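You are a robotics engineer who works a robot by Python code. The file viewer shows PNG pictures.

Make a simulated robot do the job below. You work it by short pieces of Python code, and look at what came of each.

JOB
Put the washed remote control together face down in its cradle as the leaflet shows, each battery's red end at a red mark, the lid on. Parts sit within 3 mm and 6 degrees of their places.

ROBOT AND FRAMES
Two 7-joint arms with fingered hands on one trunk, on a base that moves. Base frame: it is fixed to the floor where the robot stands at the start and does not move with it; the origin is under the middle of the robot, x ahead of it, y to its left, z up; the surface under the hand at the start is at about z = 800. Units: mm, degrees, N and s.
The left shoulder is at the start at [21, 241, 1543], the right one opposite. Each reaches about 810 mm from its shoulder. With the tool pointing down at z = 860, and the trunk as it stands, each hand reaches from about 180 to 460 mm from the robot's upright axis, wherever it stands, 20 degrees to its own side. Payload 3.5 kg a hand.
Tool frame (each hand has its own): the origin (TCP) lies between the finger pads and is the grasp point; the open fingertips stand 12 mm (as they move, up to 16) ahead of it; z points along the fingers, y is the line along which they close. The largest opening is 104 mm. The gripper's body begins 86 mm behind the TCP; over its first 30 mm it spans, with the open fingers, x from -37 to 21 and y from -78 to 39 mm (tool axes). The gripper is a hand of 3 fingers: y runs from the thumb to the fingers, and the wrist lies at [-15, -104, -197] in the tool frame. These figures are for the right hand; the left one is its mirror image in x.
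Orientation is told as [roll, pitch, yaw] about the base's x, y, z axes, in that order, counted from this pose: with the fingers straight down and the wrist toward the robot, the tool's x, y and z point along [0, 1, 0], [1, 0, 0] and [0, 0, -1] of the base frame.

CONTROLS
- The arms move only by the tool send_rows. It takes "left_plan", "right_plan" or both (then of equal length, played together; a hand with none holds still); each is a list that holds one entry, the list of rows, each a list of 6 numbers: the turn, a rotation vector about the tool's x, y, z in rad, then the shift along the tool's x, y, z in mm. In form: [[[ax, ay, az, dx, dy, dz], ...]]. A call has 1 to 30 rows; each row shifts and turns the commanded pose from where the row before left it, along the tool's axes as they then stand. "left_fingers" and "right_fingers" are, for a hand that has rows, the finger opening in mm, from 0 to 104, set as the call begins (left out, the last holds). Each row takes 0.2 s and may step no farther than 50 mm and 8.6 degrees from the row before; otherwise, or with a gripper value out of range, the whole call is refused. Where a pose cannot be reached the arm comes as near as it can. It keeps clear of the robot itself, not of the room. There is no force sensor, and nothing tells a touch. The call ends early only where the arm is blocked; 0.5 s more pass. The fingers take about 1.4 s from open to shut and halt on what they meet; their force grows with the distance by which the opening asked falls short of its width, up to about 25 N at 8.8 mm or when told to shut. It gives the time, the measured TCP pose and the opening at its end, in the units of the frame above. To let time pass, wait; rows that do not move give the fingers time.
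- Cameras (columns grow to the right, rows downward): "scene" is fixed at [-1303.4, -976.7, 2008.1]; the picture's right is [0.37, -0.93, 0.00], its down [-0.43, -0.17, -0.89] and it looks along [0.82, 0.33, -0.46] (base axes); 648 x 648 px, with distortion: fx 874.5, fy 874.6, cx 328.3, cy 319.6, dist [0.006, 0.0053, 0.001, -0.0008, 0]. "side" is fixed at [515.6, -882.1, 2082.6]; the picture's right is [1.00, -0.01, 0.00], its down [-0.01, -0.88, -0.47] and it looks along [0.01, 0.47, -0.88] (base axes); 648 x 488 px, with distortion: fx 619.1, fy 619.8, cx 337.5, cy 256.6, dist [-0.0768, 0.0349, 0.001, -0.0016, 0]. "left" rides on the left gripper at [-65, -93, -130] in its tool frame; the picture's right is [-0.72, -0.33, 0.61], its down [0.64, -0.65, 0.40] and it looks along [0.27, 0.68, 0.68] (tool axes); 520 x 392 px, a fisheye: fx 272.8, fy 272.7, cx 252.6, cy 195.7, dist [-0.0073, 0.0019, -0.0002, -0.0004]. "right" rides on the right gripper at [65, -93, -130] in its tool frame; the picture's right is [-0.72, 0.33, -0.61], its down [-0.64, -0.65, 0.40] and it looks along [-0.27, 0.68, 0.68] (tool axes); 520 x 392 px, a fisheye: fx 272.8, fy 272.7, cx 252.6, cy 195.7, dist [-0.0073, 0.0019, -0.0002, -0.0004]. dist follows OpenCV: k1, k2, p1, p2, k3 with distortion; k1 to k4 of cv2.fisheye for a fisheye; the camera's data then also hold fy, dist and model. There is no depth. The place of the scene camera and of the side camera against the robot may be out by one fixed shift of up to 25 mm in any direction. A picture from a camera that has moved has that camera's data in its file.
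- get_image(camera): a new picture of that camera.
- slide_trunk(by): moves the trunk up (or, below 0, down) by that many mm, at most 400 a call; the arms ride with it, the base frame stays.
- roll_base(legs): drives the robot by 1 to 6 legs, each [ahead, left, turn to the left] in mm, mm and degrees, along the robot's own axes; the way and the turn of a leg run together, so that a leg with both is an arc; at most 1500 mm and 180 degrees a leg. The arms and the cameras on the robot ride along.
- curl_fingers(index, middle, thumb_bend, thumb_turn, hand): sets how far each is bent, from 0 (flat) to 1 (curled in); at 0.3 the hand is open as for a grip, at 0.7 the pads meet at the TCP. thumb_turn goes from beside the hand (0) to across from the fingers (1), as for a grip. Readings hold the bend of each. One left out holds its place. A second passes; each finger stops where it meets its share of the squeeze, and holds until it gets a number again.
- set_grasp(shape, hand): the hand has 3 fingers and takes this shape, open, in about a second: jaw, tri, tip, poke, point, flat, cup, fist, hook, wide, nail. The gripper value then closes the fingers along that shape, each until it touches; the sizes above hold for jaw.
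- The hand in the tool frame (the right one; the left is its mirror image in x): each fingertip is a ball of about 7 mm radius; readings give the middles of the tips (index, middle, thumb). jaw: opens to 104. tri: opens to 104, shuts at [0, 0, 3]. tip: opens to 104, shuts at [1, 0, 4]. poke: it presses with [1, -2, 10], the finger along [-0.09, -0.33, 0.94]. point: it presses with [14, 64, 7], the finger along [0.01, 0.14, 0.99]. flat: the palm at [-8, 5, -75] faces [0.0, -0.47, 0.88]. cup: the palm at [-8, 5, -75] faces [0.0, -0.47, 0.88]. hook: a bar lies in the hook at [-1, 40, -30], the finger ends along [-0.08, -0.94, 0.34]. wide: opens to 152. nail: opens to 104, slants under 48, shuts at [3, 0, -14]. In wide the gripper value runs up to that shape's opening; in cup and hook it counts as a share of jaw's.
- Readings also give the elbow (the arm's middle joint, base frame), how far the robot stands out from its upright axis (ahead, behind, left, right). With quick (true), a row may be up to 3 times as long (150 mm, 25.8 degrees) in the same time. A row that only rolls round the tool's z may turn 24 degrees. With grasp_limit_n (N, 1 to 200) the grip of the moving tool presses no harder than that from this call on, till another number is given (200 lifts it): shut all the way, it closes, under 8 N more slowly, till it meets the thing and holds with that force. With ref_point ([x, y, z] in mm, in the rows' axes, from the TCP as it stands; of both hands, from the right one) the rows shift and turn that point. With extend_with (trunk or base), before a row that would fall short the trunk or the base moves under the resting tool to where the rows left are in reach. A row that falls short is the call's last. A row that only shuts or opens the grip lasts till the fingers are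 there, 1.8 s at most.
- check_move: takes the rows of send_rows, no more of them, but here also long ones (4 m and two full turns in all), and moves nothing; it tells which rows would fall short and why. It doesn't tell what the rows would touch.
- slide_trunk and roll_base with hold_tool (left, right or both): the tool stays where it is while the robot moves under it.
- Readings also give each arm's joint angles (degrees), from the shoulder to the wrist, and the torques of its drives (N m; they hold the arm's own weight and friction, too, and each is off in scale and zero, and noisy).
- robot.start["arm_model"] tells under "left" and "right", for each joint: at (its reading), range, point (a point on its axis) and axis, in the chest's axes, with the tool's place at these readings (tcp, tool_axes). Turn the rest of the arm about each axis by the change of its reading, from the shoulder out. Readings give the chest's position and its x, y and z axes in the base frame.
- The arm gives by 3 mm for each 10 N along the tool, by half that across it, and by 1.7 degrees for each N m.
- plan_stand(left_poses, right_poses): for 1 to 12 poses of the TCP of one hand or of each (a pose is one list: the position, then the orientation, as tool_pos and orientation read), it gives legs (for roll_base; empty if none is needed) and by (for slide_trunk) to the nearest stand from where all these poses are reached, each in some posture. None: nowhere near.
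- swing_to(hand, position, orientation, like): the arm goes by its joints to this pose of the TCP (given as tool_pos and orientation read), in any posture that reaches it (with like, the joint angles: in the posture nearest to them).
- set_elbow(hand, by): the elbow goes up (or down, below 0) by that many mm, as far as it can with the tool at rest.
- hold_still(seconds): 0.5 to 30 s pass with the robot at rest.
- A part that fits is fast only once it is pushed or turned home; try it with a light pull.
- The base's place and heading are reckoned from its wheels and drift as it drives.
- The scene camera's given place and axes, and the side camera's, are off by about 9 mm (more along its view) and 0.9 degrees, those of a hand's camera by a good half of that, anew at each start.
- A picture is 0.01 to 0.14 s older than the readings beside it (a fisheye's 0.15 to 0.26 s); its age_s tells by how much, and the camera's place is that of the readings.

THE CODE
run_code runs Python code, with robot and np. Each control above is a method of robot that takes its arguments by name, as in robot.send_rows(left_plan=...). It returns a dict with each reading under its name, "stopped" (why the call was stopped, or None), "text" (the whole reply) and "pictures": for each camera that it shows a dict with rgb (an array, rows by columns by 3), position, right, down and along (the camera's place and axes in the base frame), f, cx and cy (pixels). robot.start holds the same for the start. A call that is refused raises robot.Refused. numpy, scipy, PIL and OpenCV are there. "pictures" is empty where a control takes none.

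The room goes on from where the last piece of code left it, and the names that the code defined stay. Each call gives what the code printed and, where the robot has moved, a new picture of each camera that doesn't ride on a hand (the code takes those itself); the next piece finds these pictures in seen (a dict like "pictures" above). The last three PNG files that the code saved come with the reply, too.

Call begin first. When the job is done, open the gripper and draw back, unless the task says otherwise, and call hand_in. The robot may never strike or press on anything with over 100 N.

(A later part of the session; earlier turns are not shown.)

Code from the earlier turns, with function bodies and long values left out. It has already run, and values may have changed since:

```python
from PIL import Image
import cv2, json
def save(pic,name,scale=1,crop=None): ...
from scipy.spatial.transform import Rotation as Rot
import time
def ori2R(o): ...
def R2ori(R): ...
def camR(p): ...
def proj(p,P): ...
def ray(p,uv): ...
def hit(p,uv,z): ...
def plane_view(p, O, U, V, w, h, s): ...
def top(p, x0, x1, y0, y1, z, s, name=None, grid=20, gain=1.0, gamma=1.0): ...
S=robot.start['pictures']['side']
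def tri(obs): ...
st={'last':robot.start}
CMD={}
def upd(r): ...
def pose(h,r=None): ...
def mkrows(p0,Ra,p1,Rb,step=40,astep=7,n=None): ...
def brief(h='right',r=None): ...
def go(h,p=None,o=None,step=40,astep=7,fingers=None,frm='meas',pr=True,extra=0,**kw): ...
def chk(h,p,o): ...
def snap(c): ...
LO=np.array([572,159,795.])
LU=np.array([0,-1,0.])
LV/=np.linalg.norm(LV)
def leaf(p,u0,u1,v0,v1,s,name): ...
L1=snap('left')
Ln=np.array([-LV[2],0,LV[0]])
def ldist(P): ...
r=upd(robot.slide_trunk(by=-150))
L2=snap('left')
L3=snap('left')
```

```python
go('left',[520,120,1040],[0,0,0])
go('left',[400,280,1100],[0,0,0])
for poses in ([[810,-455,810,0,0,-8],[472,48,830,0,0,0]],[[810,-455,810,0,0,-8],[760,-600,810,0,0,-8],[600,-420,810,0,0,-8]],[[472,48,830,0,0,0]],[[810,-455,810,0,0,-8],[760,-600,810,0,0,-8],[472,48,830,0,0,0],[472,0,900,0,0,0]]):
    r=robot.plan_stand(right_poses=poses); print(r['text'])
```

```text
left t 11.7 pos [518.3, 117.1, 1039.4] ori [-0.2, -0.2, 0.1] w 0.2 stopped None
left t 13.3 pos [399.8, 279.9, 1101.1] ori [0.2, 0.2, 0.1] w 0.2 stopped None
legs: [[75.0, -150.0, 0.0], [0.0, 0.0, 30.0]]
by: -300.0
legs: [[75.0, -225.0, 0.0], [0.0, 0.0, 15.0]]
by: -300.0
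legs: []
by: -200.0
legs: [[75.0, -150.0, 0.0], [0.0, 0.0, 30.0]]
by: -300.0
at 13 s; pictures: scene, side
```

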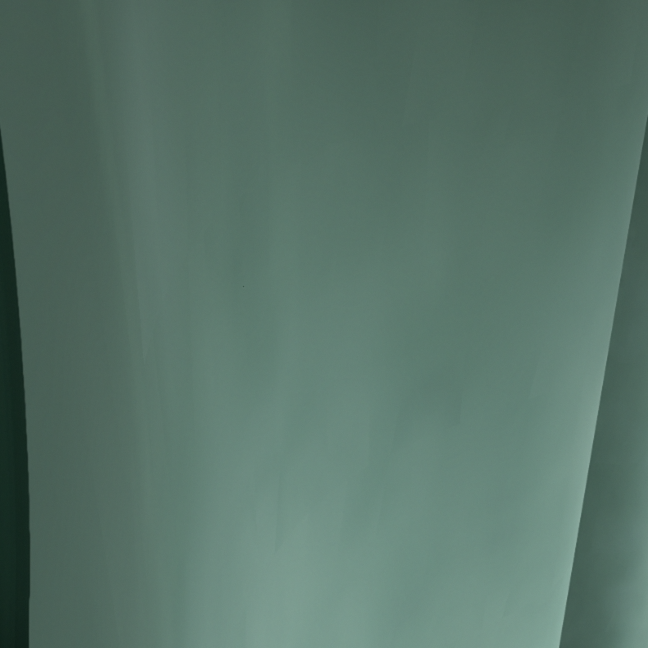

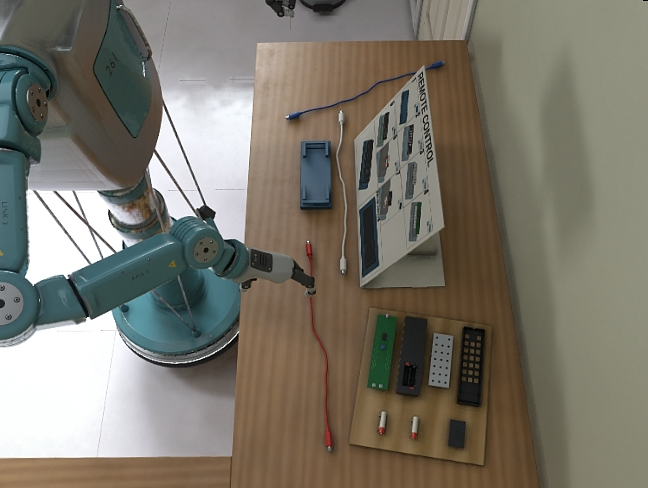

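```python
from scipy.optimize import least_squares
AM=robot.start['arm_model']
def fk(h,q,full=False):
    m=AM[h];Rr=np.eye(3);t=np.zeros(3);pts=[]
    for i in range(7):
        a=np.array(m['axis'][i]);a=a/np.linalg.norm(a);p=np.array(m['point'][i])
        pts.append(Rr@p+t)
        Ri=Rot.from_rotvec(a*np.radians(q[i]-m['at'][i])).as_matrix()
        t=Rr@(p-Ri@p)+t;Rr=Rr@Ri
    P=Rr@np.array(m['tcp'])+t;Ro=Rr@np.array(m['tool_axes']).T
    return (P,Ro,pts) if full else (P,Ro)
def chest(r=None):
    r=r or st['last'];return np.array(r['chest position']),np.array(r['chest axes']).T
cp,cR=chest();P,Ro=fk('right',st['last']['right_joint angles']);print(cp+cR@P,R2ori(cR@Ro),st['last']['right_tool_pos'])
def ik(h,p,o,ch,seeds=6,q0=None):
    cp,cR=ch;Rt=cR.T@(ori2R(o) if np.ndim(o)==1 else o);pt=cR.T@(np.array(p,float)-cp)
    rg=np.array(AM[h]['range']);mid=rg.mean(1);hw=(rg[:,1]-rg[:,0])/2
    def f(q):
        P,Ro=fk(h,q)
        return np.r_[P-pt,300*Rot.from_matrix(Rt.T@Ro).as_rotvec(),1.0*((q-mid)/hw)**3]
    best=None;rng=np.random.default_rng(0)
    for s in range(seeds):
        q=np.array(q0 if q0 is not None else AM[h]['at'],float) if s==0 else mid+hw*rng.uniform(-.7,.7,7)
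        res=least_squares(f,np.clip(q,rg[:,0]+1,rg[:,1]-1),bounds=(rg[:,0],rg[:,1]),max_nfev=60)
        if best is None or res.cost<best.cost:best=res
    e=np.linalg.norm(best.fun[:6]);pts=fk(h,best.x,True)[2]
    return np.round(best.x),round(e,1),np.round(cp+cR@pts[3])
def mkchest(x,y,hd,z,pitch=4,dx=30):
    Rz=Rot.from_euler('z',hd,degrees=True).as_matrix()
    return np.array([x,y,0])+Rz@np.array([dx,0,z]),Rz@Rot.from_euler('y',pitch,degrees=True).as_matrix()
t0=time.time()
for ch in [(75,-150,30,1092),(75,-200,15,1150),(60,-220,0,1150),(120,-200,20,1200)]:
    print(ch)
    for p,o in [([810,-455,810],[0,0,-8]),([760,-600,810],[0,0,-8]),([472,48,830],[0,0,0]),([472,0,830],[0,0,0])]:
        print('  ',p,ik('right',p,o,mkchest(*ch),seeds=2))
print(time.time()-t0)
```

```text
[ 398.87772291 -379.09965666 1049.3778341 ] [-0.05674808  0.09856149 -0.04652536] [399.6, -378.6, 1050.3]
(75, -150, 30, 1092)
   [810, -455, 810] (array([ 54.,  80., -58.,  77.,  60., -52.,  45.]), np.float64(0.0), array([ 445., -551., 1052.]))
   [760, -600, 810] (array([ 30.,  98., -54.,  73.,  92., -30.,  22.]), np.float64(0.0), array([ 396., -591., 1114.]))
   [472, 48, 830] (array([ 104.,    6., -112.,  107.,   65.,  -92.,  133.]), np.float64(0.0), array([ 502., -189., 1132.]))
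   [472, 0, 830] (array([ 104.,   14., -113.,  118.,   63.,  -94.,  137.]), np.float64(0.0), array([ 518., -225., 1134.]))
(75, -200, 15, 1150)
   [810, -455, 810] (array([ 58.,  39., -45.,  56.,  36., -59.,  34.]), np.float64(0.0), array([ 436., -533., 1021.]))
   [760, -600, 810] (array([ 44.,  57., -35.,  64.,  50., -53.,  22.]), np.float64(0.0), array([ 376., -622., 1029.]))
   [472, 48, 830] (array([ 77., -17., -96.,  72.,  39., -95., 106.]), np.float64(0.0), array([ 415., -241., 1063.]))
   [472, 0, 830] (array([  82.,   -8., -101.,   87.,   44.,  -95.,  114.]), np.float64(0.0), array([ 445., -278., 1082.]))
(60, -220, 0, 1150)
   [810, -455, 810] (array([ 76.,   3., -36.,  11.,  24., -43.,  17.]), np.float64(24.8), array([ 404., -458., 1076.]))
   [760, -600, 810] (array([ 71.,  22., -45.,  23.,  47., -47.,   4.]), np.float64(0.0), array([ 383., -555., 1057.]))
   [472, 48, 830] (array([ 68., -23., -90.,  69.,  27., -86.,  92.]), np.float64(56.2), array([ 350., -316., 1033.]))
   [472, 0, 830] (array([ 69., -23., -90.,  69.,  28., -90.,  91.]), np.float64(17.5), array([ 351., -316., 1035.]))
(120, -200, 20, 1200)
   [810, -455, 810] (array([ 43.,  53., -46.,  75.,  35., -56.,  50.]), np.float64(0.0), array([ 458., -577., 1057.]))
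   [760, -600, 810] (array([ 18.,  71., -29.,  78.,  51., -41.,  39.]), np.float64(0.0), array([ 394., -654., 1095.]))
   [472, 48, 830] (array([  67.,  -13.,  -97.,   78.,   30., -100.,  112.]), np.float64(0.0), array([ 455., -230., 1066.]))
   [472, 0, 830] (array([  58.,   -4.,  -89.,   92.,   19., -108.,  107.]), np.float64(0.0), array([ 460., -279., 1024.]))
4.9886438846588135
at 13 s; pictures: none, as the robot has not moved
```

```python
print(hit(S,[(467,41),(505,270),(541,486),(257,43),(231,457),(0,458)],795))
go('right',[350,-360,1200],[0,0,0])
go('left',[380,280,1200],[0,0,0])
r=upd(robot.roll_base(legs=[[0,-160,0],[70,0,0],[0,0,22]])); print(r['text'])
```

```text
[[ 918.78831769  523.93072069  795.        ]
 [ 918.58434335 -232.95846986  795.        ]
 [ 925.28769232 -716.89357344  795.        ]
 [ 300.51715663  521.90072166  795.        ]
 [ 303.47010569 -648.49740776  795.        ]
 [-172.63326926 -649.18714598  795.        ]]
right t 14.6 pos [348.9, -360.9, 1199.2] ori [0.0, 0.0, 0.0] w 103.7 stopped None
left t 15.7 pos [381.9, 281.6, 1201.9] ori [0.0, -0.3, -0.3] w 0.2 stopped None
time: 19.2
left_tool_pos: [321.4, 242.6, 1202.0]
left_orientation: [0.2, -0.1, 21.2]
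left_width: 0.2
left_shape: fist
left_bend: [1.0, 1.0, 0.86, 0.85]
left_fingertips: [[-5.2, -5.2, -58.1], [9.5, -7.5, -58.0], [-20.0, 17.6, -20.1]]
left_joint angles: [33.1, 62.9, -21.6, 140.0, 52.4, -94.4, 52.0]
left_joint torques: [6.64, 5.63, 4.81, 0.79, -0.41, 0.4, 0.01]
left_elbow: [4.1, 359.7, 1278.4]
right_tool_pos: [527.0, -366.6, 1199.3]
right_orientation: [0.0, 0.0, 21.6]
right_width: 103.7
right_shape: jaw
right_bend: [0.3, 0.3, 0.3, 0.97]
right_fingertips: [[6.2, 58.7, 3.2], [-11.3, 59.1, 4.2], [0.1, -58.5, 1.4]]
right_joint angles: [14.0, 113.1, -23.6, 139.7, 62.4, -42.7, 62.2]
right_joint torques: [3.92, 12.56, 2.92, -0.92, -0.47, 0.25, 0.03]
right_elbow: [291.7, -634.3, 1502.2]
trunk travel left (down, up): [-487.0, 268.0]
robot x, y, heading: [72.2, -161.3, 21.6]
stands out: [425.0, 240.0, 579.0, 598.0]
chest position: [79.0, -156.3, 1393.0]
chest axes: [[0.9296, 0.3676, -0.0263], [-0.3678, 0.9299, -0.0002], [0.0244, 0.0099, 0.9997]]
at 19 s; pictures: scene, side
```

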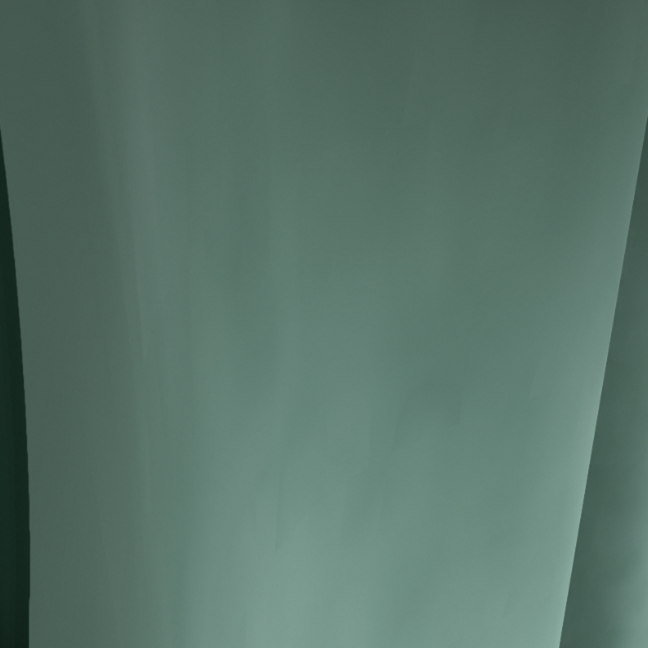

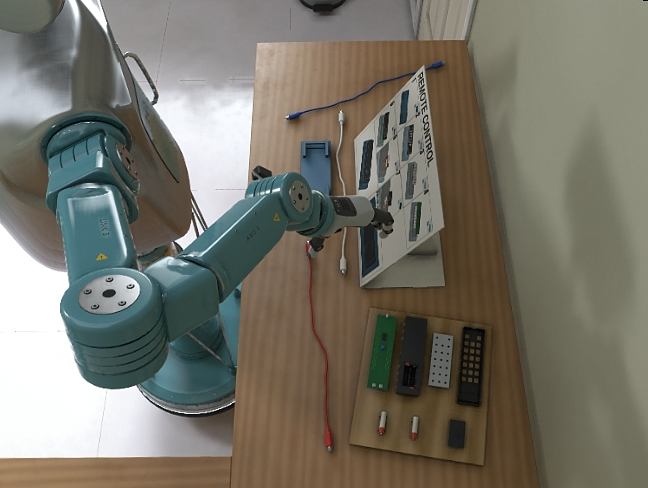

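```python
r=upd(robot.slide_trunk(by=-200)); print(r['text'])
for p,o in [([810,-455,810],[0,0,-8]),([770,-610,810],[0,0,-8]),([472,48,830],[0,0,0]),([472,0,830],[0,0,0])]:
    print('  ',p,ik('right',p,o,chest(),seeds=2))
chk('right',[640,-520,930],[0,0,-8])
```

```text
time: 22.2
left_tool_pos: [329.4, 246.1, 981.8]
left_orientation: [0.0, 3.3, 21.2]
left_width: 0.2
left_shape: fist
left_bend: [1.0, 1.0, 0.86, 0.85]
left_fingertips: [[-5.2, -5.2, -58.1], [9.5, -7.5, -58.0], [-20.0, 17.6, -20.1]]
left_joint angles: [32.2, 65.2, -18.3, 143.7, 53.5, -94.3, 53.9]
left_joint torques: [5.43, 5.81, 4.56, 0.76, -0.5, 0.42, 0.01]
left_elbow: [23.3, 372.2, 1081.8]
right_tool_pos: [534.7, -362.9, 983.5]
right_orientation: [0.0, 2.9, 21.8]
right_width: 103.7
right_shape: jaw
right_bend: [0.3, 0.3, 0.3, 0.97]
right_fingertips: [[6.2, 58.7, 3.2], [-11.3, 59.1, 4.2], [0.1, -58.5, 1.4]]
right_joint angles: [26.8, 114.5, -33.1, 143.6, 61.3, -42.6, 62.1]
right_joint torques: [2.57, 11.12, 2.6, -0.97, -0.48, 0.24, 0.05]
right_elbow: [313.8, -625.5, 1302.4]
trunk travel left (down, up): [-287.0, 468.0]
robot x, y, heading: [72.1, -161.3, 21.6]
stands out: [439.0, 240.0, 585.0, 597.0]
chest position: [116.2, -140.5, 1194.2]
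chest axes: [[0.9211, 0.3646, -0.1366], [-0.3681, 0.9298, 0.0001], [0.1271, 0.0502, 0.9906]]
   [810, -455, 810] (array([ 44.,  52., -33.,  63.,  40., -52.,  34.]), np.float64(0.0), array([ 435., -518., 1047.]))
   [770, -610, 810] (array([ 30.,  63., -19.,  55.,  62., -43.,   9.]), np.float64(0.0), array([ 394., -575., 1068.]))
   [472, 48, 830] (array([  71.,   -0.,  -94.,   91.,   30., -102.,  112.]), np.float64(0.0), array([ 462., -229., 1055.]))
   [472, 0, 830] (array([  67.,    8.,  -91.,  103.,   24., -107.,  111.]), np.float64(0.0), array([ 469., -276., 1035.]))
every row is in reach
right fingertips at the last pose, as now bent (base frame): [[698.0, -523.0, 926.0], [697.0, -540.0, 925.0], [582.0, -513.0, 927.0]]
at 22 s; pictures: scene, side
```

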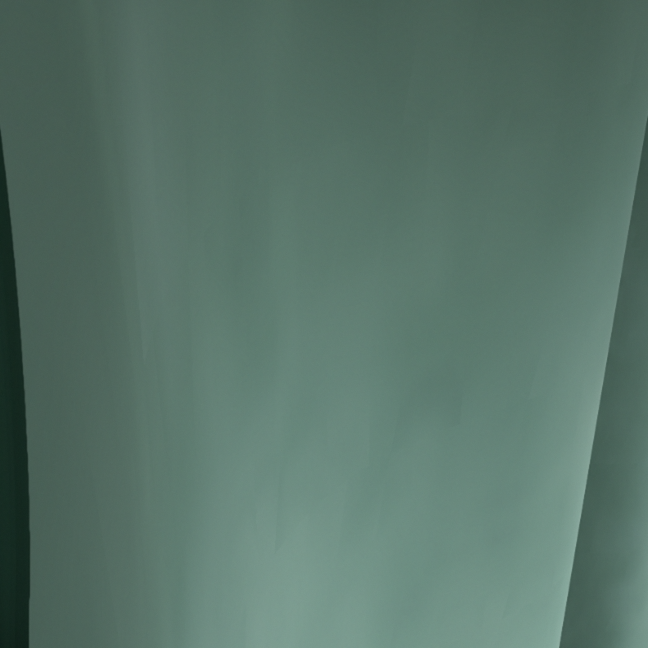

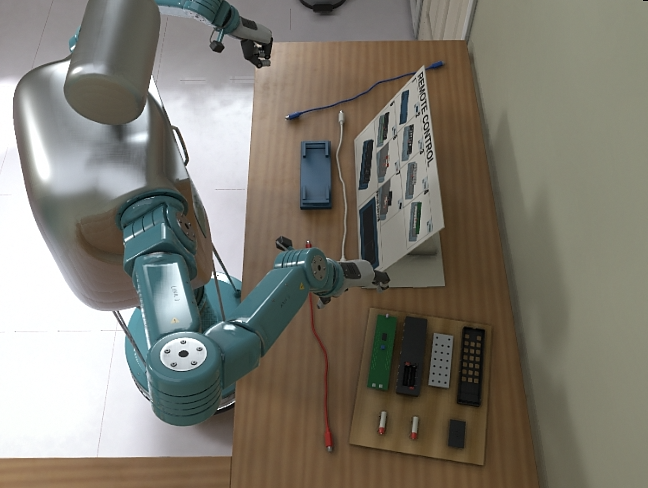

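```python
V=[]
def view(h='right',keep=True):
    r=robot.get_image(camera=h); p=r['pictures'][h]
    p=dict(p); p['tool']=pose(h); p['hand']=h
    if keep: V.append(p)
    return p
def gam(p,name,scale=2,crop=None,g=0.7):
    q={'rgb':(255*(np.asarray(p['rgb'])/255.)**g).astype(np.uint8)}; save(q,name,scale,crop)
go('right',[640,-540,930],[0,0,-8])
a=view(); print(robot.get_image(camera='right').keys()); gam(a,'a.png')
go('right',[740,-540,880],[0,0,-8])
b=view(); gam(b,'b.png')
top(b,580,880,-660,-320,800,3.2,'topb.png',20,gamma=0.6)
```

```text
right t 23.8 pos [642.6, -540.6, 928.4] ori [0.2, 0.3, -7.9] w 103.7 stopped None
dict_keys(['stopped', 'text', 'taken', 'pictures'])
right t 24.9 pos [737.7, -540.8, 879.4] ori [-0.3, 0.1, -8.4] w 103.7 stopped None
at 25 s; pictures: scene, side, a.png, b.png, topb.png
```

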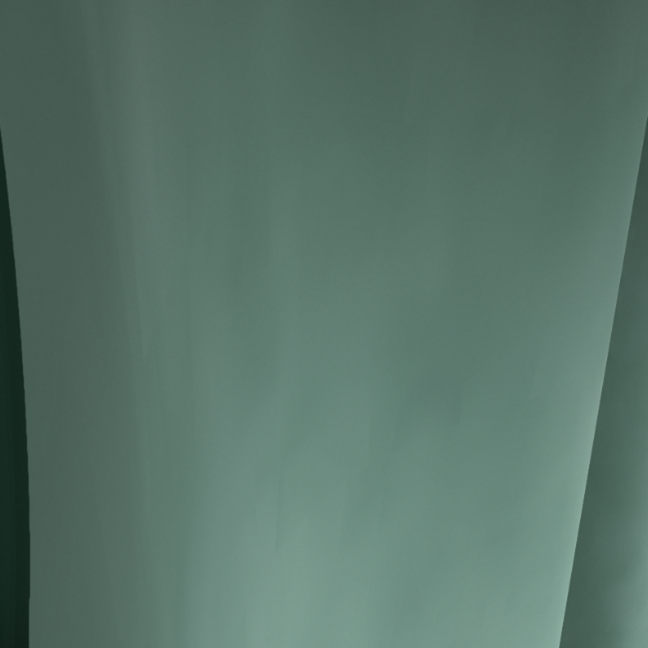

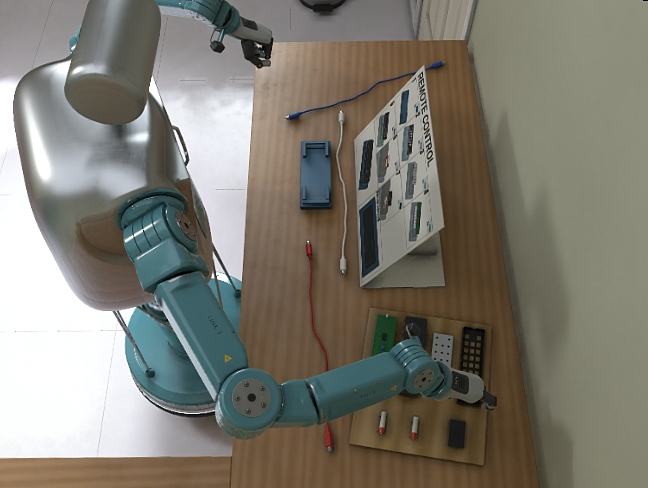

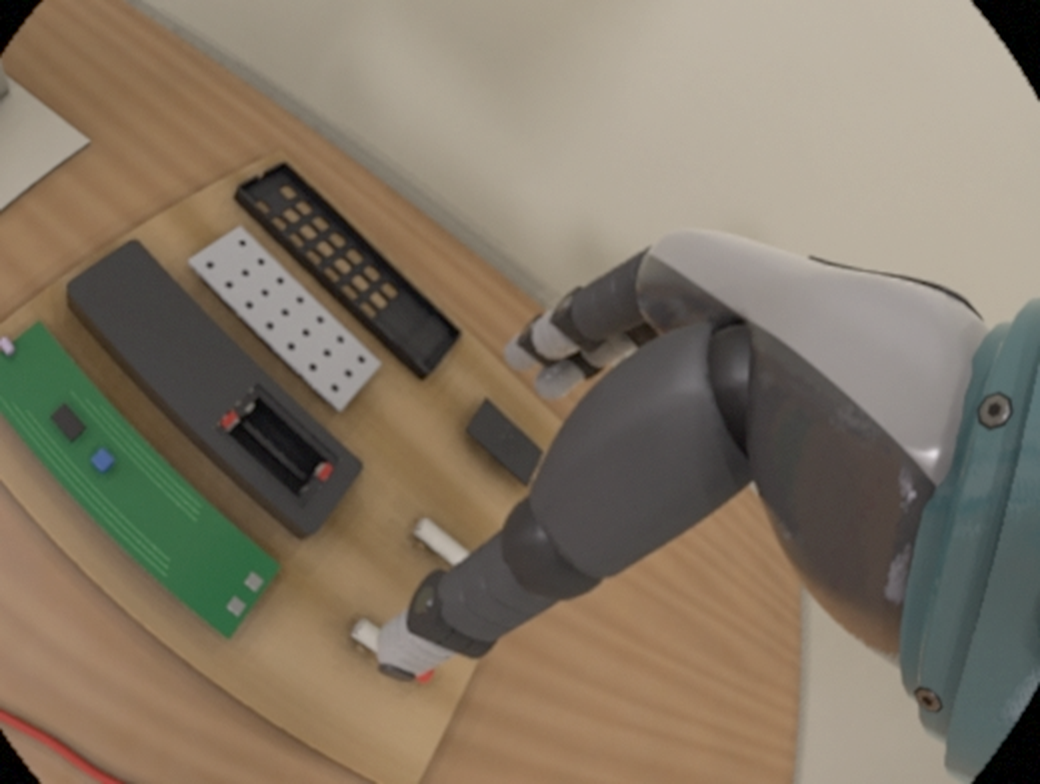

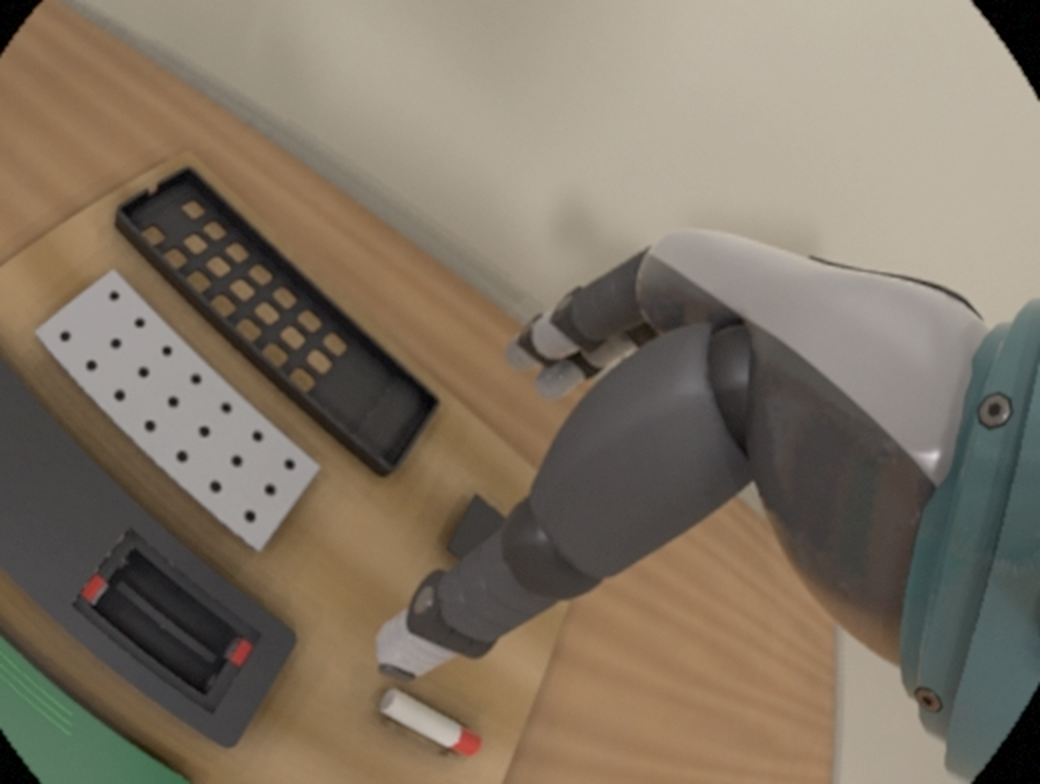

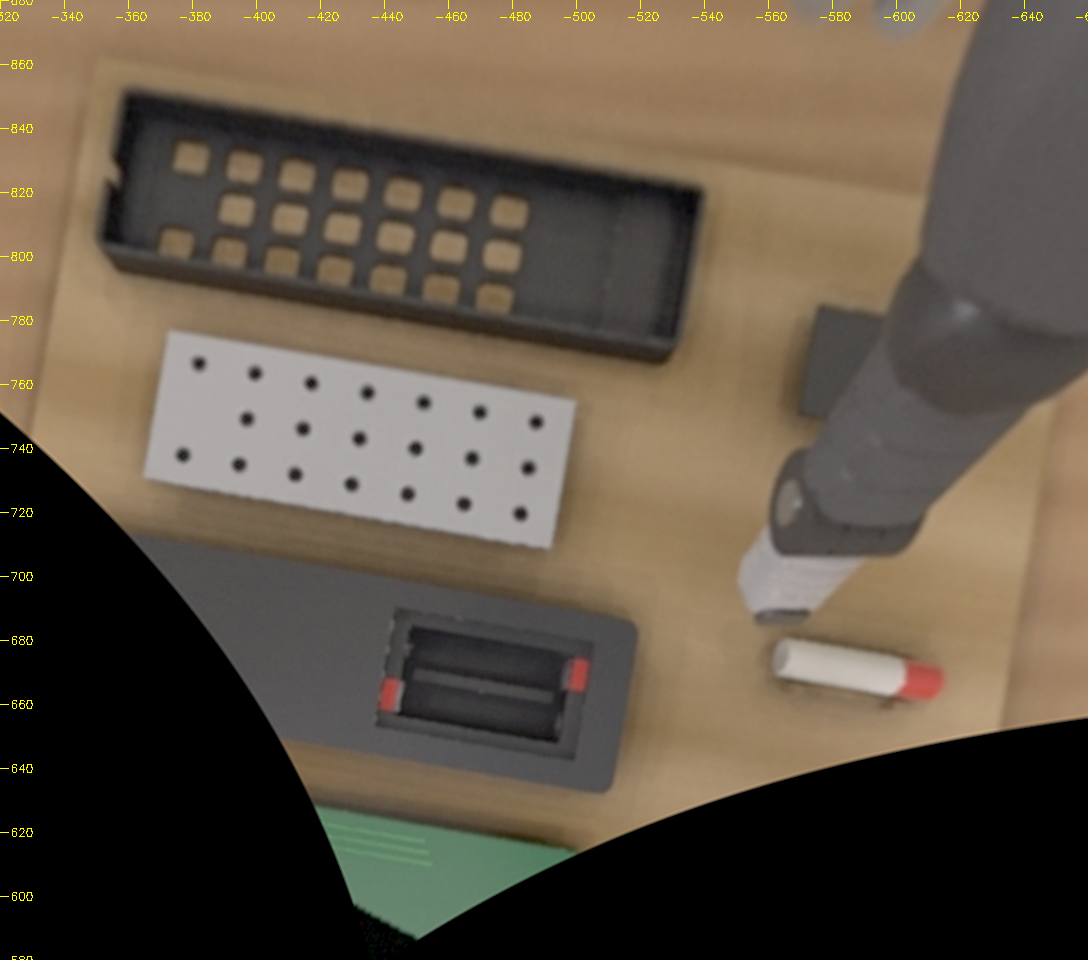

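```python
def dots(p,guess,win=4):
    g=cv2.cvtColor(np.asarray(p['rgb']).astype(np.uint8),cv2.COLOR_RGB2GRAY).astype(float)
    out=[]
    for u,v in guess:
        ok=True
        for it in range(4):
            iu,iv=int(round(u)),int(round(v))
            if not(win<=iu<g.shape[1]-win and win<=iv<g.shape[0]-win): ok=False;break
            w=g[iv-win:iv+win+1,iu-win:iu+win+1]
            bg=np.percentile(w,70); d=np.clip(bg-w-0.15*(bg-w.min()),0,None)
            if d.sum()<=0: ok=False;break
            yy,xx=np.mgrid[-win:win+1,-win:win+1]
            u=iu+(d*xx).sum()/d.sum(); v=iv+(d*yy).sum()/d.sum()
        if ok and (bg<110 or bg-w.min()<40): ok=False
        out.append((u,v) if ok else (np.nan,np.nan))
    return np.array(out)
g0=np.array([(114,295),(139,322),(167,350),(196,379),(226,408),(257,436),(290,464),(115,343),(143,372),(173,401),(204,431),(237,461),(270,489),(65,336),(91,365),(119,395),(150,426),(182,457),(215,486),(250,516)])/2.
db=dots(b,g0); 
ga=np.array([(242,243),(261,262),(280,281),(300,300),(320,319),(341,339),(361,359),(245,273),(264,293),(285,312),(306,332),(327,353),(348,373),(209,264),(229,284),(249,304),(270,325),(291,345),(312,367),(335,387)])/2.
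da=dots(a,ga,3)
D=np.array([tri([(a,da[i]),(b,db[i])])[0] for i in range(20)]); print(np.round(D,1))
poses=[([740,-470,900],[0,0,-8]),([740,-470,890],[0,0,25]),([745,-440,900],[0,0,50]),([720,-500,900],[0,0,-35]),([700,-520,900],[0,-20,-20]),([760,-500,900],[0,20,0]),([740,-480,900],[18,10,0]),([720,-470,900],[-18,0,0]),([700,-480,980],[0,10,10]),([780,-490,880],[0,5,0])]
for p,o in poses:
    go('right',p,o); view()
```

```text
[[ 736.1 -406.6  851.8]
 [ 735.6 -419.2  848.7]
 [ 735.7 -432.1  844.6]
 [ 736.2 -445.5  839.6]
 [ 737.1 -459.7  833.7]
 [ 738.3 -474.7  826.9]
 [ 738.9 -490.8  821.1]
 [ 725.8 -416.6  846.7]
 [ 725.4 -429.6  842.8]
 [ 725.3 -443.2  838.4]
 [ 725.2 -457.4  833.5]
 [ 725.2 -472.4  828.2]
 [ 725.2 -488.2  822.7]
 [ 716.6 -401.1  847.8]
 [ 715.6 -414.   844.8]
 [ 714.6 -427.3  841.8]
 [ 714.  -440.9  837.5]
 [ 713.4 -455.2  833.3]
 [ 712.8 -470.1  828.7]
 [ 712.  -485.7  824.2]]
right t 25.7 pos [740.4, -471.4, 901.8] ori [-0.2, -0.5, -7.8] w 103.7 stopped None
right t 27.0 pos [740.0, -468.4, 889.1] ori [0.4, -0.2, 25.0] w 103.7 stopped None
right t 28.3 pos [743.8, -440.7, 900.0] ori [0.1, 0.1, 50.0] w 103.7 stopped None
right t 31.2 pos [720.0, -499.2, 901.5] ori [0.0, -0.1, -35.2] w 103.7 stopped None
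right t 32.5 pos [701.1, -520.1, 900.2] ori [0.3, -20.1, -20.0] w 103.7 stopped None
right t 34.3 pos [760.0, -498.3, 899.1] ori [-0.5, 20.4, -0.2] w 103.7 stopped None
right t 35.7 pos [739.0, -482.0, 900.8] ori [18.2, 9.8, 0.0] w 103.7 stopped None
right t 37.3 pos [721.3, -469.3, 900.3] ori [-17.9, -0.2, 0.1] w 103.7 stopped None
right t 38.6 pos [700.5, -480.2, 979.9] ori [0.1, 10.3, 9.9] w 103.7 stopped None
right t 39.8 pos [778.0, -490.1, 879.1] ori [-0.3, 5.5, 0.2] w 103.7 stopped None
at 40 s; pictures: scene, side
```

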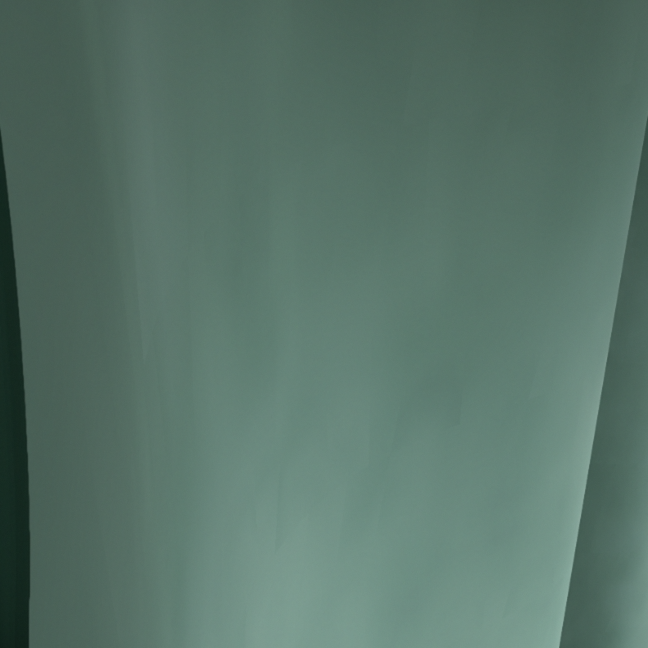

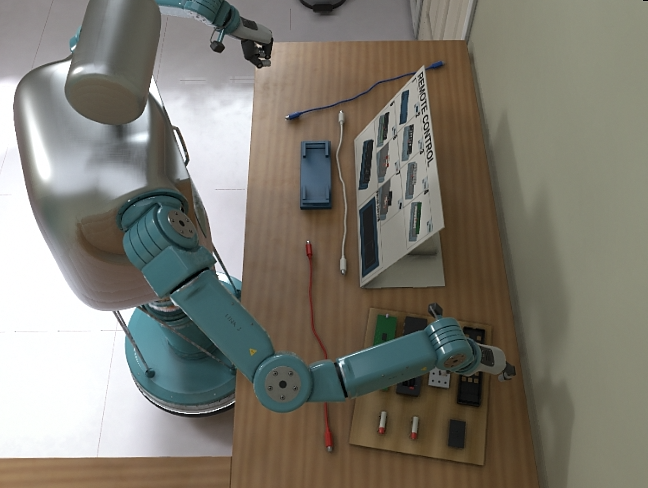

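```python
D0=hit(b,db,807)
tiles=[]
for p in V:
    im=np.ascontiguousarray(np.asarray(p['rgb']).astype(np.uint8)).copy()
    for u,v in proj(p,D0): cv2.circle(im,(int(round(u)),int(round(v))),1,(255,0,0),-1)
    tiles.append(im[:, :380]); print(p['age_s'],p['position'],np.round(p['tool'][1].T@(p['position']-p['tool'][0]),1))
Image.fromarray(np.vstack([np.hstack(tiles[i:i+4]) for i in range(0,12,4)])).save('t.png')
```

```text
0.234 [ 559.6 -463.2 1059.4] [  65.7  -93.5 -130.3]
0.218 [ 654.7 -460.8 1011.8] [  66.3  -94.  -132.6]
0.218 [ 654.9 -393.6 1031. ] [  65.   -94.1 -130.3]
0.236 [ 628.1 -448.1 1019.6] [  66.6  -92.4 -130.4]
0.22 [ 634.6 -468.2 1030.5] [  66.2  -91.5 -130.2]
0.239 [ 679.4 -391.  1029.9] [  65.   -95.3 -128.6]
0.223 [ 598.3 -412.6  991.2] [  66.5  -94.  -130.9]
0.224 [ 717.  -432.4 1052. ] [  64.6  -93.8 -128.8]
0.225 [ 671.8 -458.8 1057.7] [  66.8  -92.9 -128.8]
0.226 [ 627.6 -365.8 1002.2] [  67.2  -93.2 -129.1]
0.227 [ 620.  -427.7 1124.4] [  65.8  -95.  -129.5]
0.228 [ 696.3 -424.4 1015.4] [  65.3  -94.2 -128.2]
at 40 s; pictures: t.png
```

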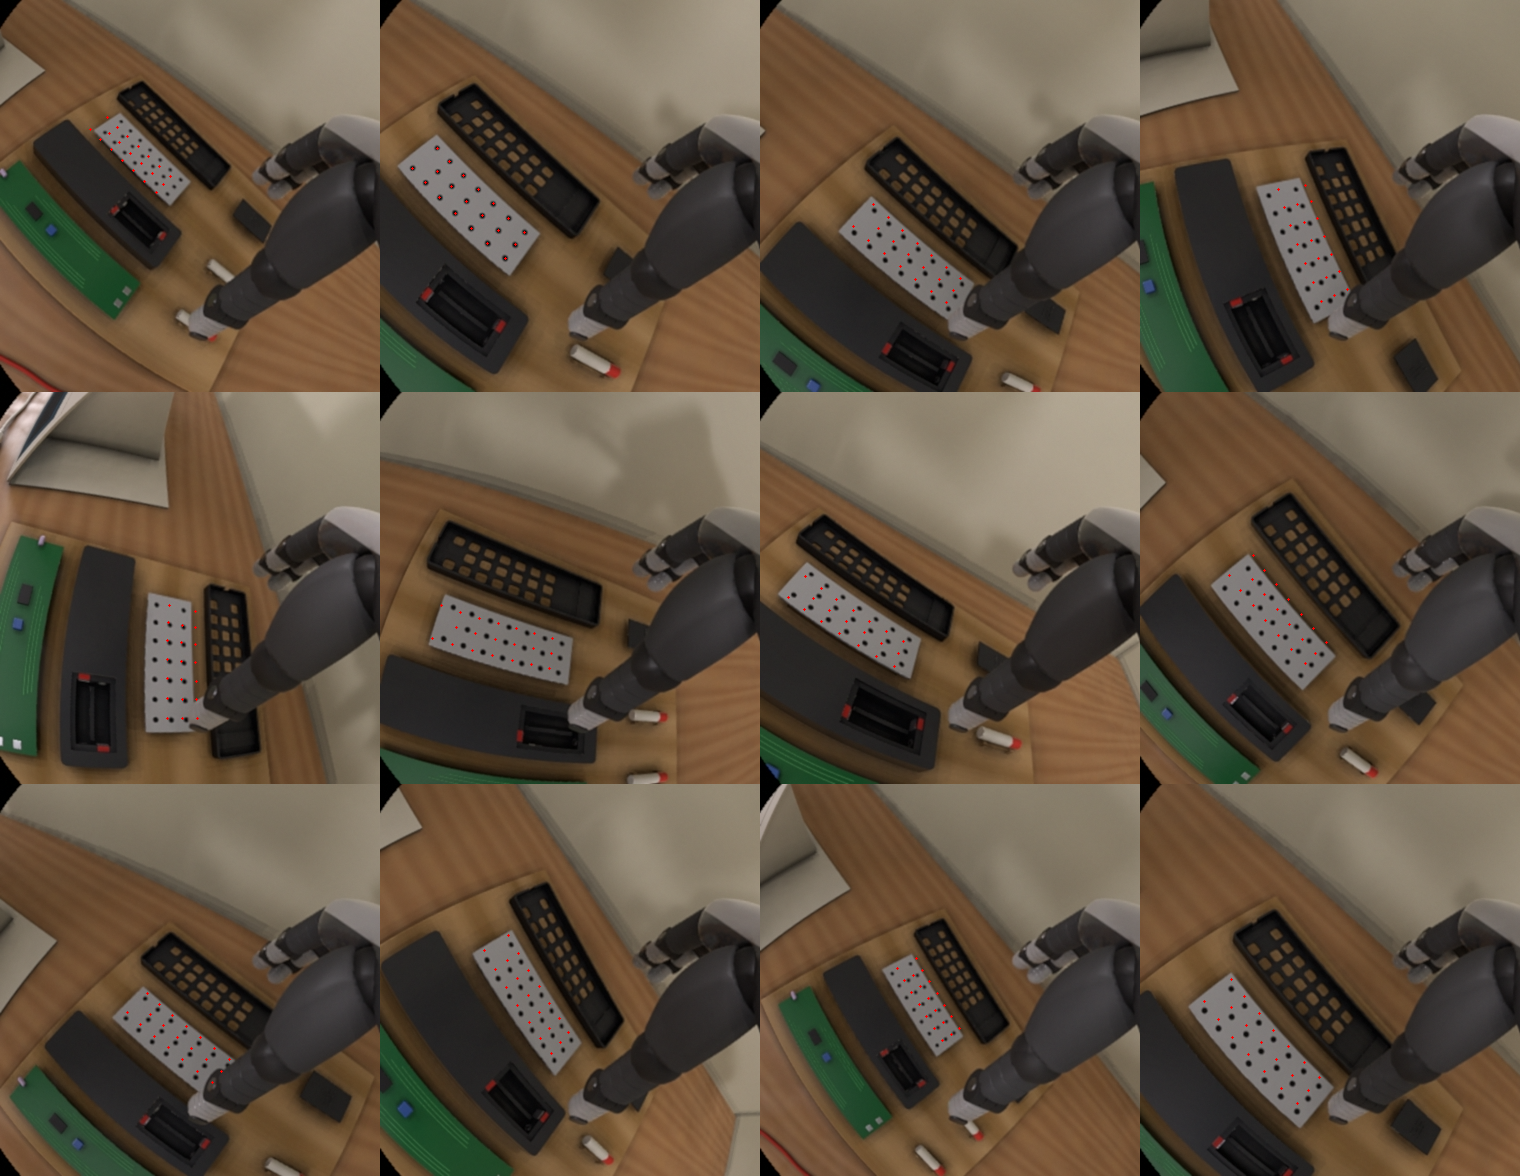

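```python
from scipy import ndimage as ndi
def blobs(p):
    rgb=np.asarray(p['rgb']).astype(np.uint8)
    g=cv2.cvtColor(rgb,cv2.COLOR_RGB2GRAY)
    cl=cv2.morphologyEx(g,cv2.MORPH_CLOSE,cv2.getStructuringElement(cv2.MORPH_ELLIPSE,(11,11)))
    bh=cl.astype(float)-g
    clb=cv2.morphologyEx(rgb[...,2],cv2.MORPH_CLOSE,cv2.getStructuringElement(cv2.MORPH_ELLIPSE,(11,11)))
    m=(bh>0.25*cl)&(clb>95)
    lab,n=ndi.label(m);out=[]
    for i in range(1,n+1):
        ys,xs=np.nonzero(lab==i)
        if 3<=len(xs)<=70 and np.ptp(xs)<11 and np.ptp(ys)<11:
            w=bh[ys,xs]-0.2*cl[ys,xs]; out.append(((xs*w).sum()/w.sum(),(ys*w).sum()/w.sum()))
    return np.array(out)
def match(p,D,z):
    B=blobs(p);W=hit(p,B,z)[:,:2];best=None
    for i in range(len(W)):
        for j in range(len(D)):
            t=W[i]-D[j,:2]
            if np.linalg.norm(t)>25: continue
            d=np.linalg.norm((D[:,None,:2]+t)-W[None],axis=2).min(1)
            sc=np.minimum(d,6).sum()+0.3*np.linalg.norm(t)
            if best is None or sc<best[0]:best=(sc,t)
    P=D[:,:2]+best[1]
    for it in range(3):
        dd=np.linalg.norm(P[:,None]-W[None],axis=2);k=dd.argmin(1);ok=dd.min(1)<(6 if it==0 else 2.5)
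        A=np.c_[D[:,:2],np.ones(len(D))];M=np.linalg.lstsq(A[ok],W[k[ok]],rcond=None)[0];P=A@M
    uv=B[k].copy();uv[~ok]=np.nan
    return uv,best[1],ok.sum()
OBS=[]
for p in V:
    uv,t,n=match(p,D0,807);OBS.append(uv);print(np.round(t,1),n)
def corr(p,x):
    # x: camera mount correction (rotvec in camera axes [deg], shift in camera axes [mm])
    C=camR(p); q=dict(p)
    q['position']=p['position']+C.T@x[3:6]
    C2=Rot.from_rotvec(np.radians(x[:3])).as_matrix().T@C
    q['right'],q['down'],q['along']=C2
    return q
GI=np.array([(i,0) for i in range(7)]+[(i,1) for i in range(1,7)]+[(i,2) for i in range(7)],float)
def gridpts(g):
    x,y,z,a,pu,pv=g;a=np.radians(a)
    u=np.array([np.sin(a),-np.cos(a),0]);v=np.array([-np.cos(a),-np.sin(a),0])
    return np.array([x,y,z])+np.outer((GI[:,0]-3)*pu,u)+np.outer((GI[:,1]-1)*pv,v)
def res(x,Vs,Os,sp=0.7,sr=0.15):
    G=gridpts(x[6:12]);out=[x[:3]/0.6,x[3:6]/5]
    for k,(p,uv) in enumerate(zip(Vs,Os)):
        e=x[12+6*k:18+6*k]
        d=(proj(corr(corr(p,x[:6]),e),G)-uv)/0.2
        out+= [np.nan_to_num(d).ravel(),e[:3]/sr,e[3:]/sp]
    return np.concatenate(out)
x0=np.r_[np.zeros(6),740,-435,807,-10,17,14,np.zeros(6*len(V))]
sol=least_squares(res,x0,args=(V,OBS),loss='soft_l1')
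np.set_printoptions(suppress=True,precision=2,linewidth=150)
print(sol.x[:12],sol.cost);print(sol.x[12:].reshape(-1,6))
cov=np.linalg.inv(sol.jac.T@sol.jac);print(np.sqrt(np.diag(cov))[:12])
```

```text
[  6.2 -13.7] 20
[0. 0.] 20
[-4.5 -3.2] 20
[-8.6 -1.1] 20
[-11.8   0.4] 20
[-1.9 -9.3] 20
[ 5.  -4.8] 20
[-11.4  -3.8] 20
[-5.9 -1.3] 18
[-3.4 -6.5] 20
[-9.8 -0.4] 20
[-5.6 -3.8] 20
[   0.45   -0.11   -0.38    4.95    8.35   -4.06  726.21 -442.46  818.25   -9.32   16.5    13.38] 136.29424927446422
[[  0.44  -1.05  -1.1   -1.02  -0.1  -10.73]
 [ -0.12  -0.05  -0.01   0.72   2.77  -0.67]
 [ -0.02   0.06  -0.09   0.22   0.66   2.33]
 [ -0.41   0.48   2.25   0.14  -0.28  -0.15]
 [ -0.14   0.17   0.93  -0.07   0.13  -0.08]
 [  1.04  -0.56  -2.31  -0.18  -0.03  -0.39]
 [ -0.49   0.08   0.05   0.23   0.14   1.06]
 [  0.2    0.07   0.08   0.17  -1.93   0.4 ]
 [ -0.    -0.05  -0.03  -0.37  -0.1    0.1 ]
 [  0.02  -0.14   0.1   -0.27   0.33   0.08]
 [ -0.02   0.41   0.03   0.26  -0.03   1.13]
 [  0.22  -0.15  -0.26   0.    -0.64  -3.41]]
[0.26 0.23 0.28 1.46 1.44 2.19 1.07 0.97 1.89 0.38 0.18 0.15]
at 40 s; pictures: none, as the robot has not moved
```

```python
def still(s=0.6):
    return upd(robot.hold_still(seconds=s))
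def view(h='right',keep=True,wait=0.6):
    if wait: still(wait)
    r=robot.get_image(camera=h); p=r['pictures'][h]
    p=dict(p); p['tool']=pose(h); p['hand']=h;p['q']=st['last'][h+'_joint angles'];p['chest']=chest()
    if keep: V.append(p)
    return p
V=[]
poses2=[([780,-490,880],[0,5,0]),([700,-480,980],[0,10,10]),([720,-470,900],[-18,0,0]),([740,-490,900],[18,10,0]),([760,-500,900],[0,20,0]),([700,-520,900],[0,-20,-20]),([720,-500,900],[0,0,-35]),([740,-470,900],[0,0,-8]),([740,-470,890],[0,0,25]),([745,-440,900],[0,0,50]),([700,-520,890],[0,0,25]),([640,-540,930],[0,0,-8]),([740,-540,880],[0,0,-8]),([740,-600,880],[0,0,-25])]
for p,o in poses2:
    go('right',p,o,pr=False); v=view(); brief(); print('    ',np.round(v['tool'][1].T@(v['position']-v['tool'][0]),1))
D0=gridpts(sol.x[6:12]); D0=hit(V[12],match(V[12],hit(b,db,807),807)[0],807)
OBS=[]
for p in V:
    uv,t,n=match(p,D0,807);OBS.append(uv);print(np.round(t,1),n)
x0=np.r_[np.zeros(6),740,-435,807,-10,17,14,np.zeros(6*len(V))]
sol=least_squares(res,x0,args=(V,OBS),loss='soft_l1')
print(sol.x[:12],sol.cost);print(sol.x[12:].reshape(-1,6))
cov=np.linalg.inv(sol.jac.T@sol.jac);print(np.sqrt(np.diag(cov))[:12])
```

```text
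right t 41.0 pos [781.2, -490.6, 880.7] ori [0.0, 4.5, -0.3] w 103.7 stopped None
     [  66.   -93.9 -128.7]
right t 42.7 pos [697.7, -478.2, 979.8] ori [0.0, 10.0, 10.3] w 103.7 stopped None
     [  65.9  -92.8 -130.6]
right t 44.5 pos [720.6, -471.9, 898.7] ori [-17.8, 0.3, -0.3] w 103.7 stopped None
     [  64.9  -92.3 -129.2]
right t 46.8 pos [742.4, -487.9, 899.8] ori [17.9, 9.5, 0.3] w 103.7 stopped None
     [  65.2  -93.9 -130.5]
right t 48.4 pos [758.3, -501.8, 900.7] ori [0.2, 19.9, -0.1] w 103.7 stopped None
     [  67.1  -92.9 -129.2]
right t 51.0 pos [699.9, -520.5, 900.8] ori [-0.3, -19.6, -20.0] w 103.7 stopped None
     [  66.3  -94.1 -131. ]
right t 52.9 pos [720.1, -499.9, 900.3] ori [-0.2, -0.2, -34.7] w 103.7 stopped None
     [  66.7  -94.4 -129.2]
right t 54.7 pos [741.7, -469.1, 900.1] ori [0.2, -0.2, -8.4] w 103.7 stopped None
     [  65.6  -94.1 -129.8]
right t 56.7 pos [738.4, -470.4, 889.3] ori [0.0, -0.1, 25.4] w 103.7 stopped None
     [  66.4  -92.2 -131.1]
right t 58.5 pos [745.6, -441.0, 901.8] ori [0.1, 0.3, 49.9] w 103.7 stopped None
     [  65.5  -93.3 -129.6]
right t 60.2 pos [699.5, -519.1, 888.0] ori [0.2, -0.1, 24.9] w 103.7 stopped None
     [  64.8  -92.8 -129.5]
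right t 62.2 pos [641.0, -540.7, 930.9] ori [-0.1, -0.2, -8.0] w 103.7 stopped None
     [  65.1  -94.3 -131.6]
right t 63.9 pos [739.8, -539.0, 877.4] ori [0.1, 0.0, -7.8] w 103.7 stopped None
     [  66.1  -92.4 -131.1]
right t 65.5 pos [739.0, -600.1, 881.0] ori [0.2, 0.1, -25.3] w 103.7 stopped None
     [  65.5  -94.7 -129.9]
[-4.1 -2.3] 20
[-3. -0.] 20
[ 0.4 -5.8] 20
[-2.1  0.3] 20
[-6.2 -0.7] 20
[ 6.8 -3.1] 20
[ 1.5 -5.9] 20
[-0.8 -4. ] 19
[-2.3  1.3] 20
[-7.5 -0.6] 20
[-1.   3.8] 20
[3.9 1.5] 20
[0. 0.] 20
[-1.5  2.3] 10
[  -0.03    0.63    0.32    1.94    6.96    0.95  727.14 -442.87  819.85  -10.49   16.04   13.04] 32.54586216151947
[[ 0.02 -0.02 -0.    0.01 -0.03 -0.15]
 [-0.06 -0.04 -0.03 -0.18  0.27  0.05]
 [ 0.06 -0.05  0.   -0.11 -0.12 -1.52]
 [-0.01 -0.03  0.02 -0.07 -0.11 -0.3 ]
 [ 0.04  0.04  0.03  0.62 -0.3  -0.62]
 [-0.05  0.03 -0.09  0.01  0.32  0.7 ]
 [-0.07  0.06 -0.03  0.43  0.34 -0.05]
 [ 0.02  0.04 -0.01  0.21 -0.    0.14]
 [-0.06  0.   -0.04 -0.19  0.85  0.5 ]
 [ 0.06  0.05  0.02 -0.04 -0.25  0.75]
 [ 0.04  0.03  0.07  0.12 -0.15 -0.64]
 [-0.05 -0.02  0.01 -0.22  0.09  0.33]
 [-0.01 -0.08  0.02 -0.3  -0.05 -0.13]
 [ 0.05  0.02  0.04 -0.08 -0.54  0.33]]
[0.19 0.16 0.2  1.13 1.09 1.37 0.74 0.82 1.5  0.27 0.07 0.06]
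at 65 s; pictures: scene, side
```

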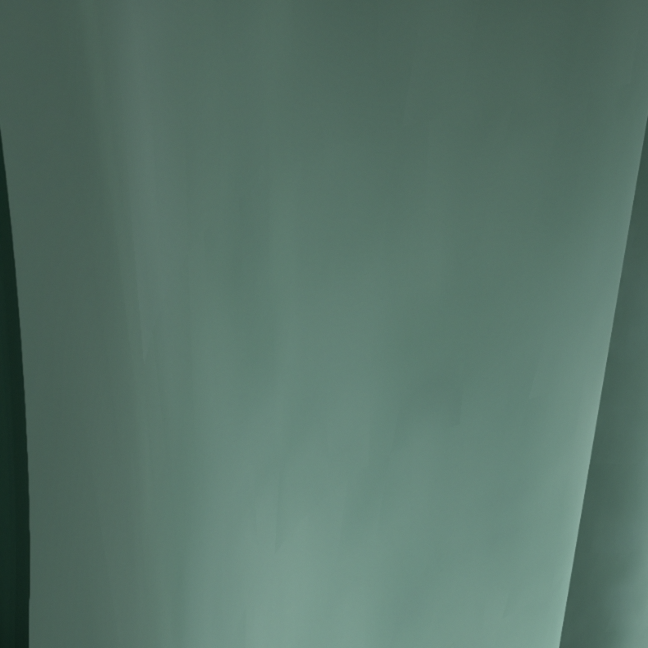

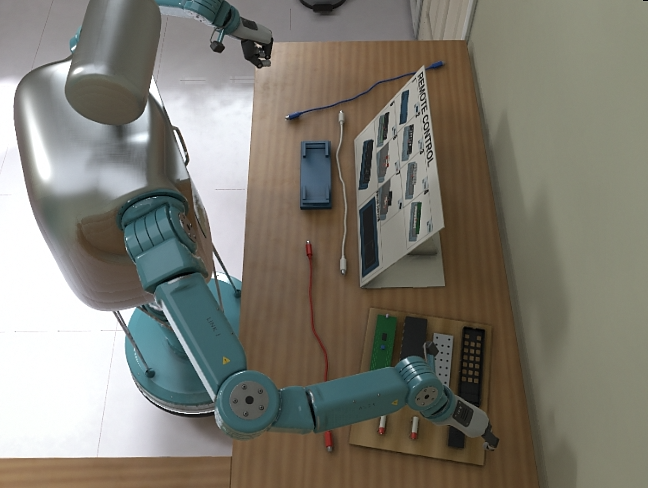

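```python
def res2(x,Vs,Os,sp,sr):
    x=x.copy(); r=res(x,Vs,Os,sp,sr); return np.r_[r,(x[10]-16)/0.005,(x[11]-13)/0.005]
for sp,sr in [(0.7,0.15),(0.3,0.05),(0.01,0.002)]:
    s2=least_squares(res2,sol.x,args=(V,OBS,sp,sr),loss='soft_l1')
    G=gridpts(s2.x[6:12])
    rr=[np.nanmean(np.linalg.norm(proj(corr(corr(p,s2.x[:6]),s2.x[12+6*k:18+6*k]),G)-OBS[k],axis=1)) for k,p in enumerate(V)]
    print(sp,s2.x[:12],round(s2.cost,1),np.round(rr,2))
    if sp==0.3: sbest=s2; print(np.sqrt(np.diag(np.linalg.inv(s2.jac.T@s2.jac)))[:12])
off=np.array([p['tool'][1].T@(p['position']-p['tool'][0]) for p in V]);print(off.mean(0),off.std(0))
rel=Rot.from_matrix([p['tool'][1].T@camR(p).T for p in V]);m=rel.mean();print(m.as_matrix().T,np.degrees((m.inv()*rel).as_rotvec()).std(0))
```

```text
0.7 [  -0.05    0.6     0.32    1.9     7.06    1.39  726.98 -443.    820.    -10.49   16.     13.  ] 32.8 [0.04 0.06 0.05 0.17 0.05 0.05 0.05 0.05 0.06 0.05 0.06 0.06 0.05 0.05]
0.3 [  -0.07    0.63    0.33    2.25    6.94    1.46  727.28 -443.35  820.19  -10.52   16.     13.  ] 54.2 [0.05 0.07 0.06 0.17 0.07 0.06 0.05 0.05 0.07 0.05 0.08 0.07 0.05 0.06]
[0.11 0.1  0.12 0.66 0.58 0.61 0.33 0.4  0.79 0.16 0.   0.  ]
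0.01 [  -0.32    0.45    0.25    4.01    5.21    1.13  727.98 -443.44  820.79  -10.54   16.04   13.  ] 683.0 [0.31 0.34 0.49 0.79 0.42 0.66 0.3  0.46 0.39 0.29 0.23 0.13 0.45 1.4 ]
[  65.81  -93.44 -130.07] [0.65 0.82 0.87]
[[-0.72  0.33 -0.61]
 [-0.64 -0.65  0.4 ]
 [-0.27  0.68  0.68]] [0.07 0.05 0.07]
at 65 s; pictures: none, as the robot has not moved
```

```python
XC={'right':np.array([-0.06,0.62,0.33,2.1,7.0,1.4]),'left':np.zeros(6)}
s2=least_squares(res2,sol.x,args=(V,OBS,0.6,0.08),loss='soft_l1'); XC['right']=s2.x[:6].copy(); KG=s2.x[6:12].copy(); print(s2.x[:12])
Vc=[corr(corr(p,s2.x[:6]),s2.x[12+6*k:18+6*k]) for k,p in enumerate(V)]
# board-aligned frame: origin keypad centre, u toward the battery end, v away from robot
def frame(x,y,a):
    a=np.radians(a); return np.array([x,y,0.]),np.array([np.sin(a),-np.cos(a),0]),np.array([np.cos(a),np.sin(a),0])
FB=frame(KG[0],KG[1],KG[3])
def W(F,u,v,z): return F[0]+F[1]*u+F[2]*v+np.array([0,0,z])
def Lc(F,P):
    P=np.asarray(P)-F[0]; return np.stack([P@F[1],P@F[2],P[...,2]],-1)
def ftop(p,F,u0,u1,v0,v1,z,s,name=None,grid=10,gamma=0.6,gain=1.0):
    im=plane_view(p,W(F,u0,v1,z),F[1],-F[2],u1-u0,v1-v0,s)
    im=np.ascontiguousarray(np.clip(255*(im/255.*gain)**gamma,0,255).astype(np.uint8))
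    if grid:
        for u in range(int(np.ceil(u0/grid))*grid,int(u1)+1,grid):
            i=int(round((u-u0)*s)); cv2.line(im,(i,0),(i,7),(255,255,0),1); cv2.putText(im,str(u),(i-10,18),0,0.35,(255,255,0),1)
        for v in range(int(np.ceil(v0/grid))*grid,int(v1)+1,grid):
            j=int(round((v1-v)*s)); cv2.line(im,(0,j),(7,j),(255,255,0),1); cv2.putText(im,str(v),(9,j+4),0,0.35,(255,255,0),1)
    if name: Image.fromarray(im).save(name)
    return im
def vs(ims,name): Image.fromarray(np.vstack(ims)).save(name)
def hs(ims,name): Image.fromarray(np.hstack(ims)).save(name)
for k,p in enumerate(Vc): print(k,Lc(FB,p['position']))
vs([ftop(Vc[k],FB,-100,110,-32,105,820,5) for k in (4,5)],'a.png')
vs([ftop(Vc[k],FB,-115,110,-170,-30,820,4.5) for k in (1,11)],'b.png')
gam(Vc[13],'c.png')
```

```text
[  -0.04    0.61    0.31    2.08    7.04    1.4   727.13 -443.16  820.12  -10.49   16.     13.  ]
0 [  -6.53  -34.25 1014.29]
1 [  10.   -111.36 1122.17]
2 [ -47.47 -112.15 1002.56]
3 [  38.29  -51.29 1054.07]
4 [   1.23  -15.36 1053.48]
5 [  -0.4  -134.85  988.43]
6 [ -37.86  -61.16 1026.54]
7 [ -32.04  -80.27 1027.34]
8 [  32.92  -96.4  1016.88]
9 [  48.03  -80.35 1029.16]
10 [  87.96 -125.46 1015.73]
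11 [  56.85 -166.87 1059.12]
12 [  36.52  -68.43 1006.04]
13 [  70.13  -38.22 1008.82]
at 65 s; pictures: a.png, b.png, c.png
```

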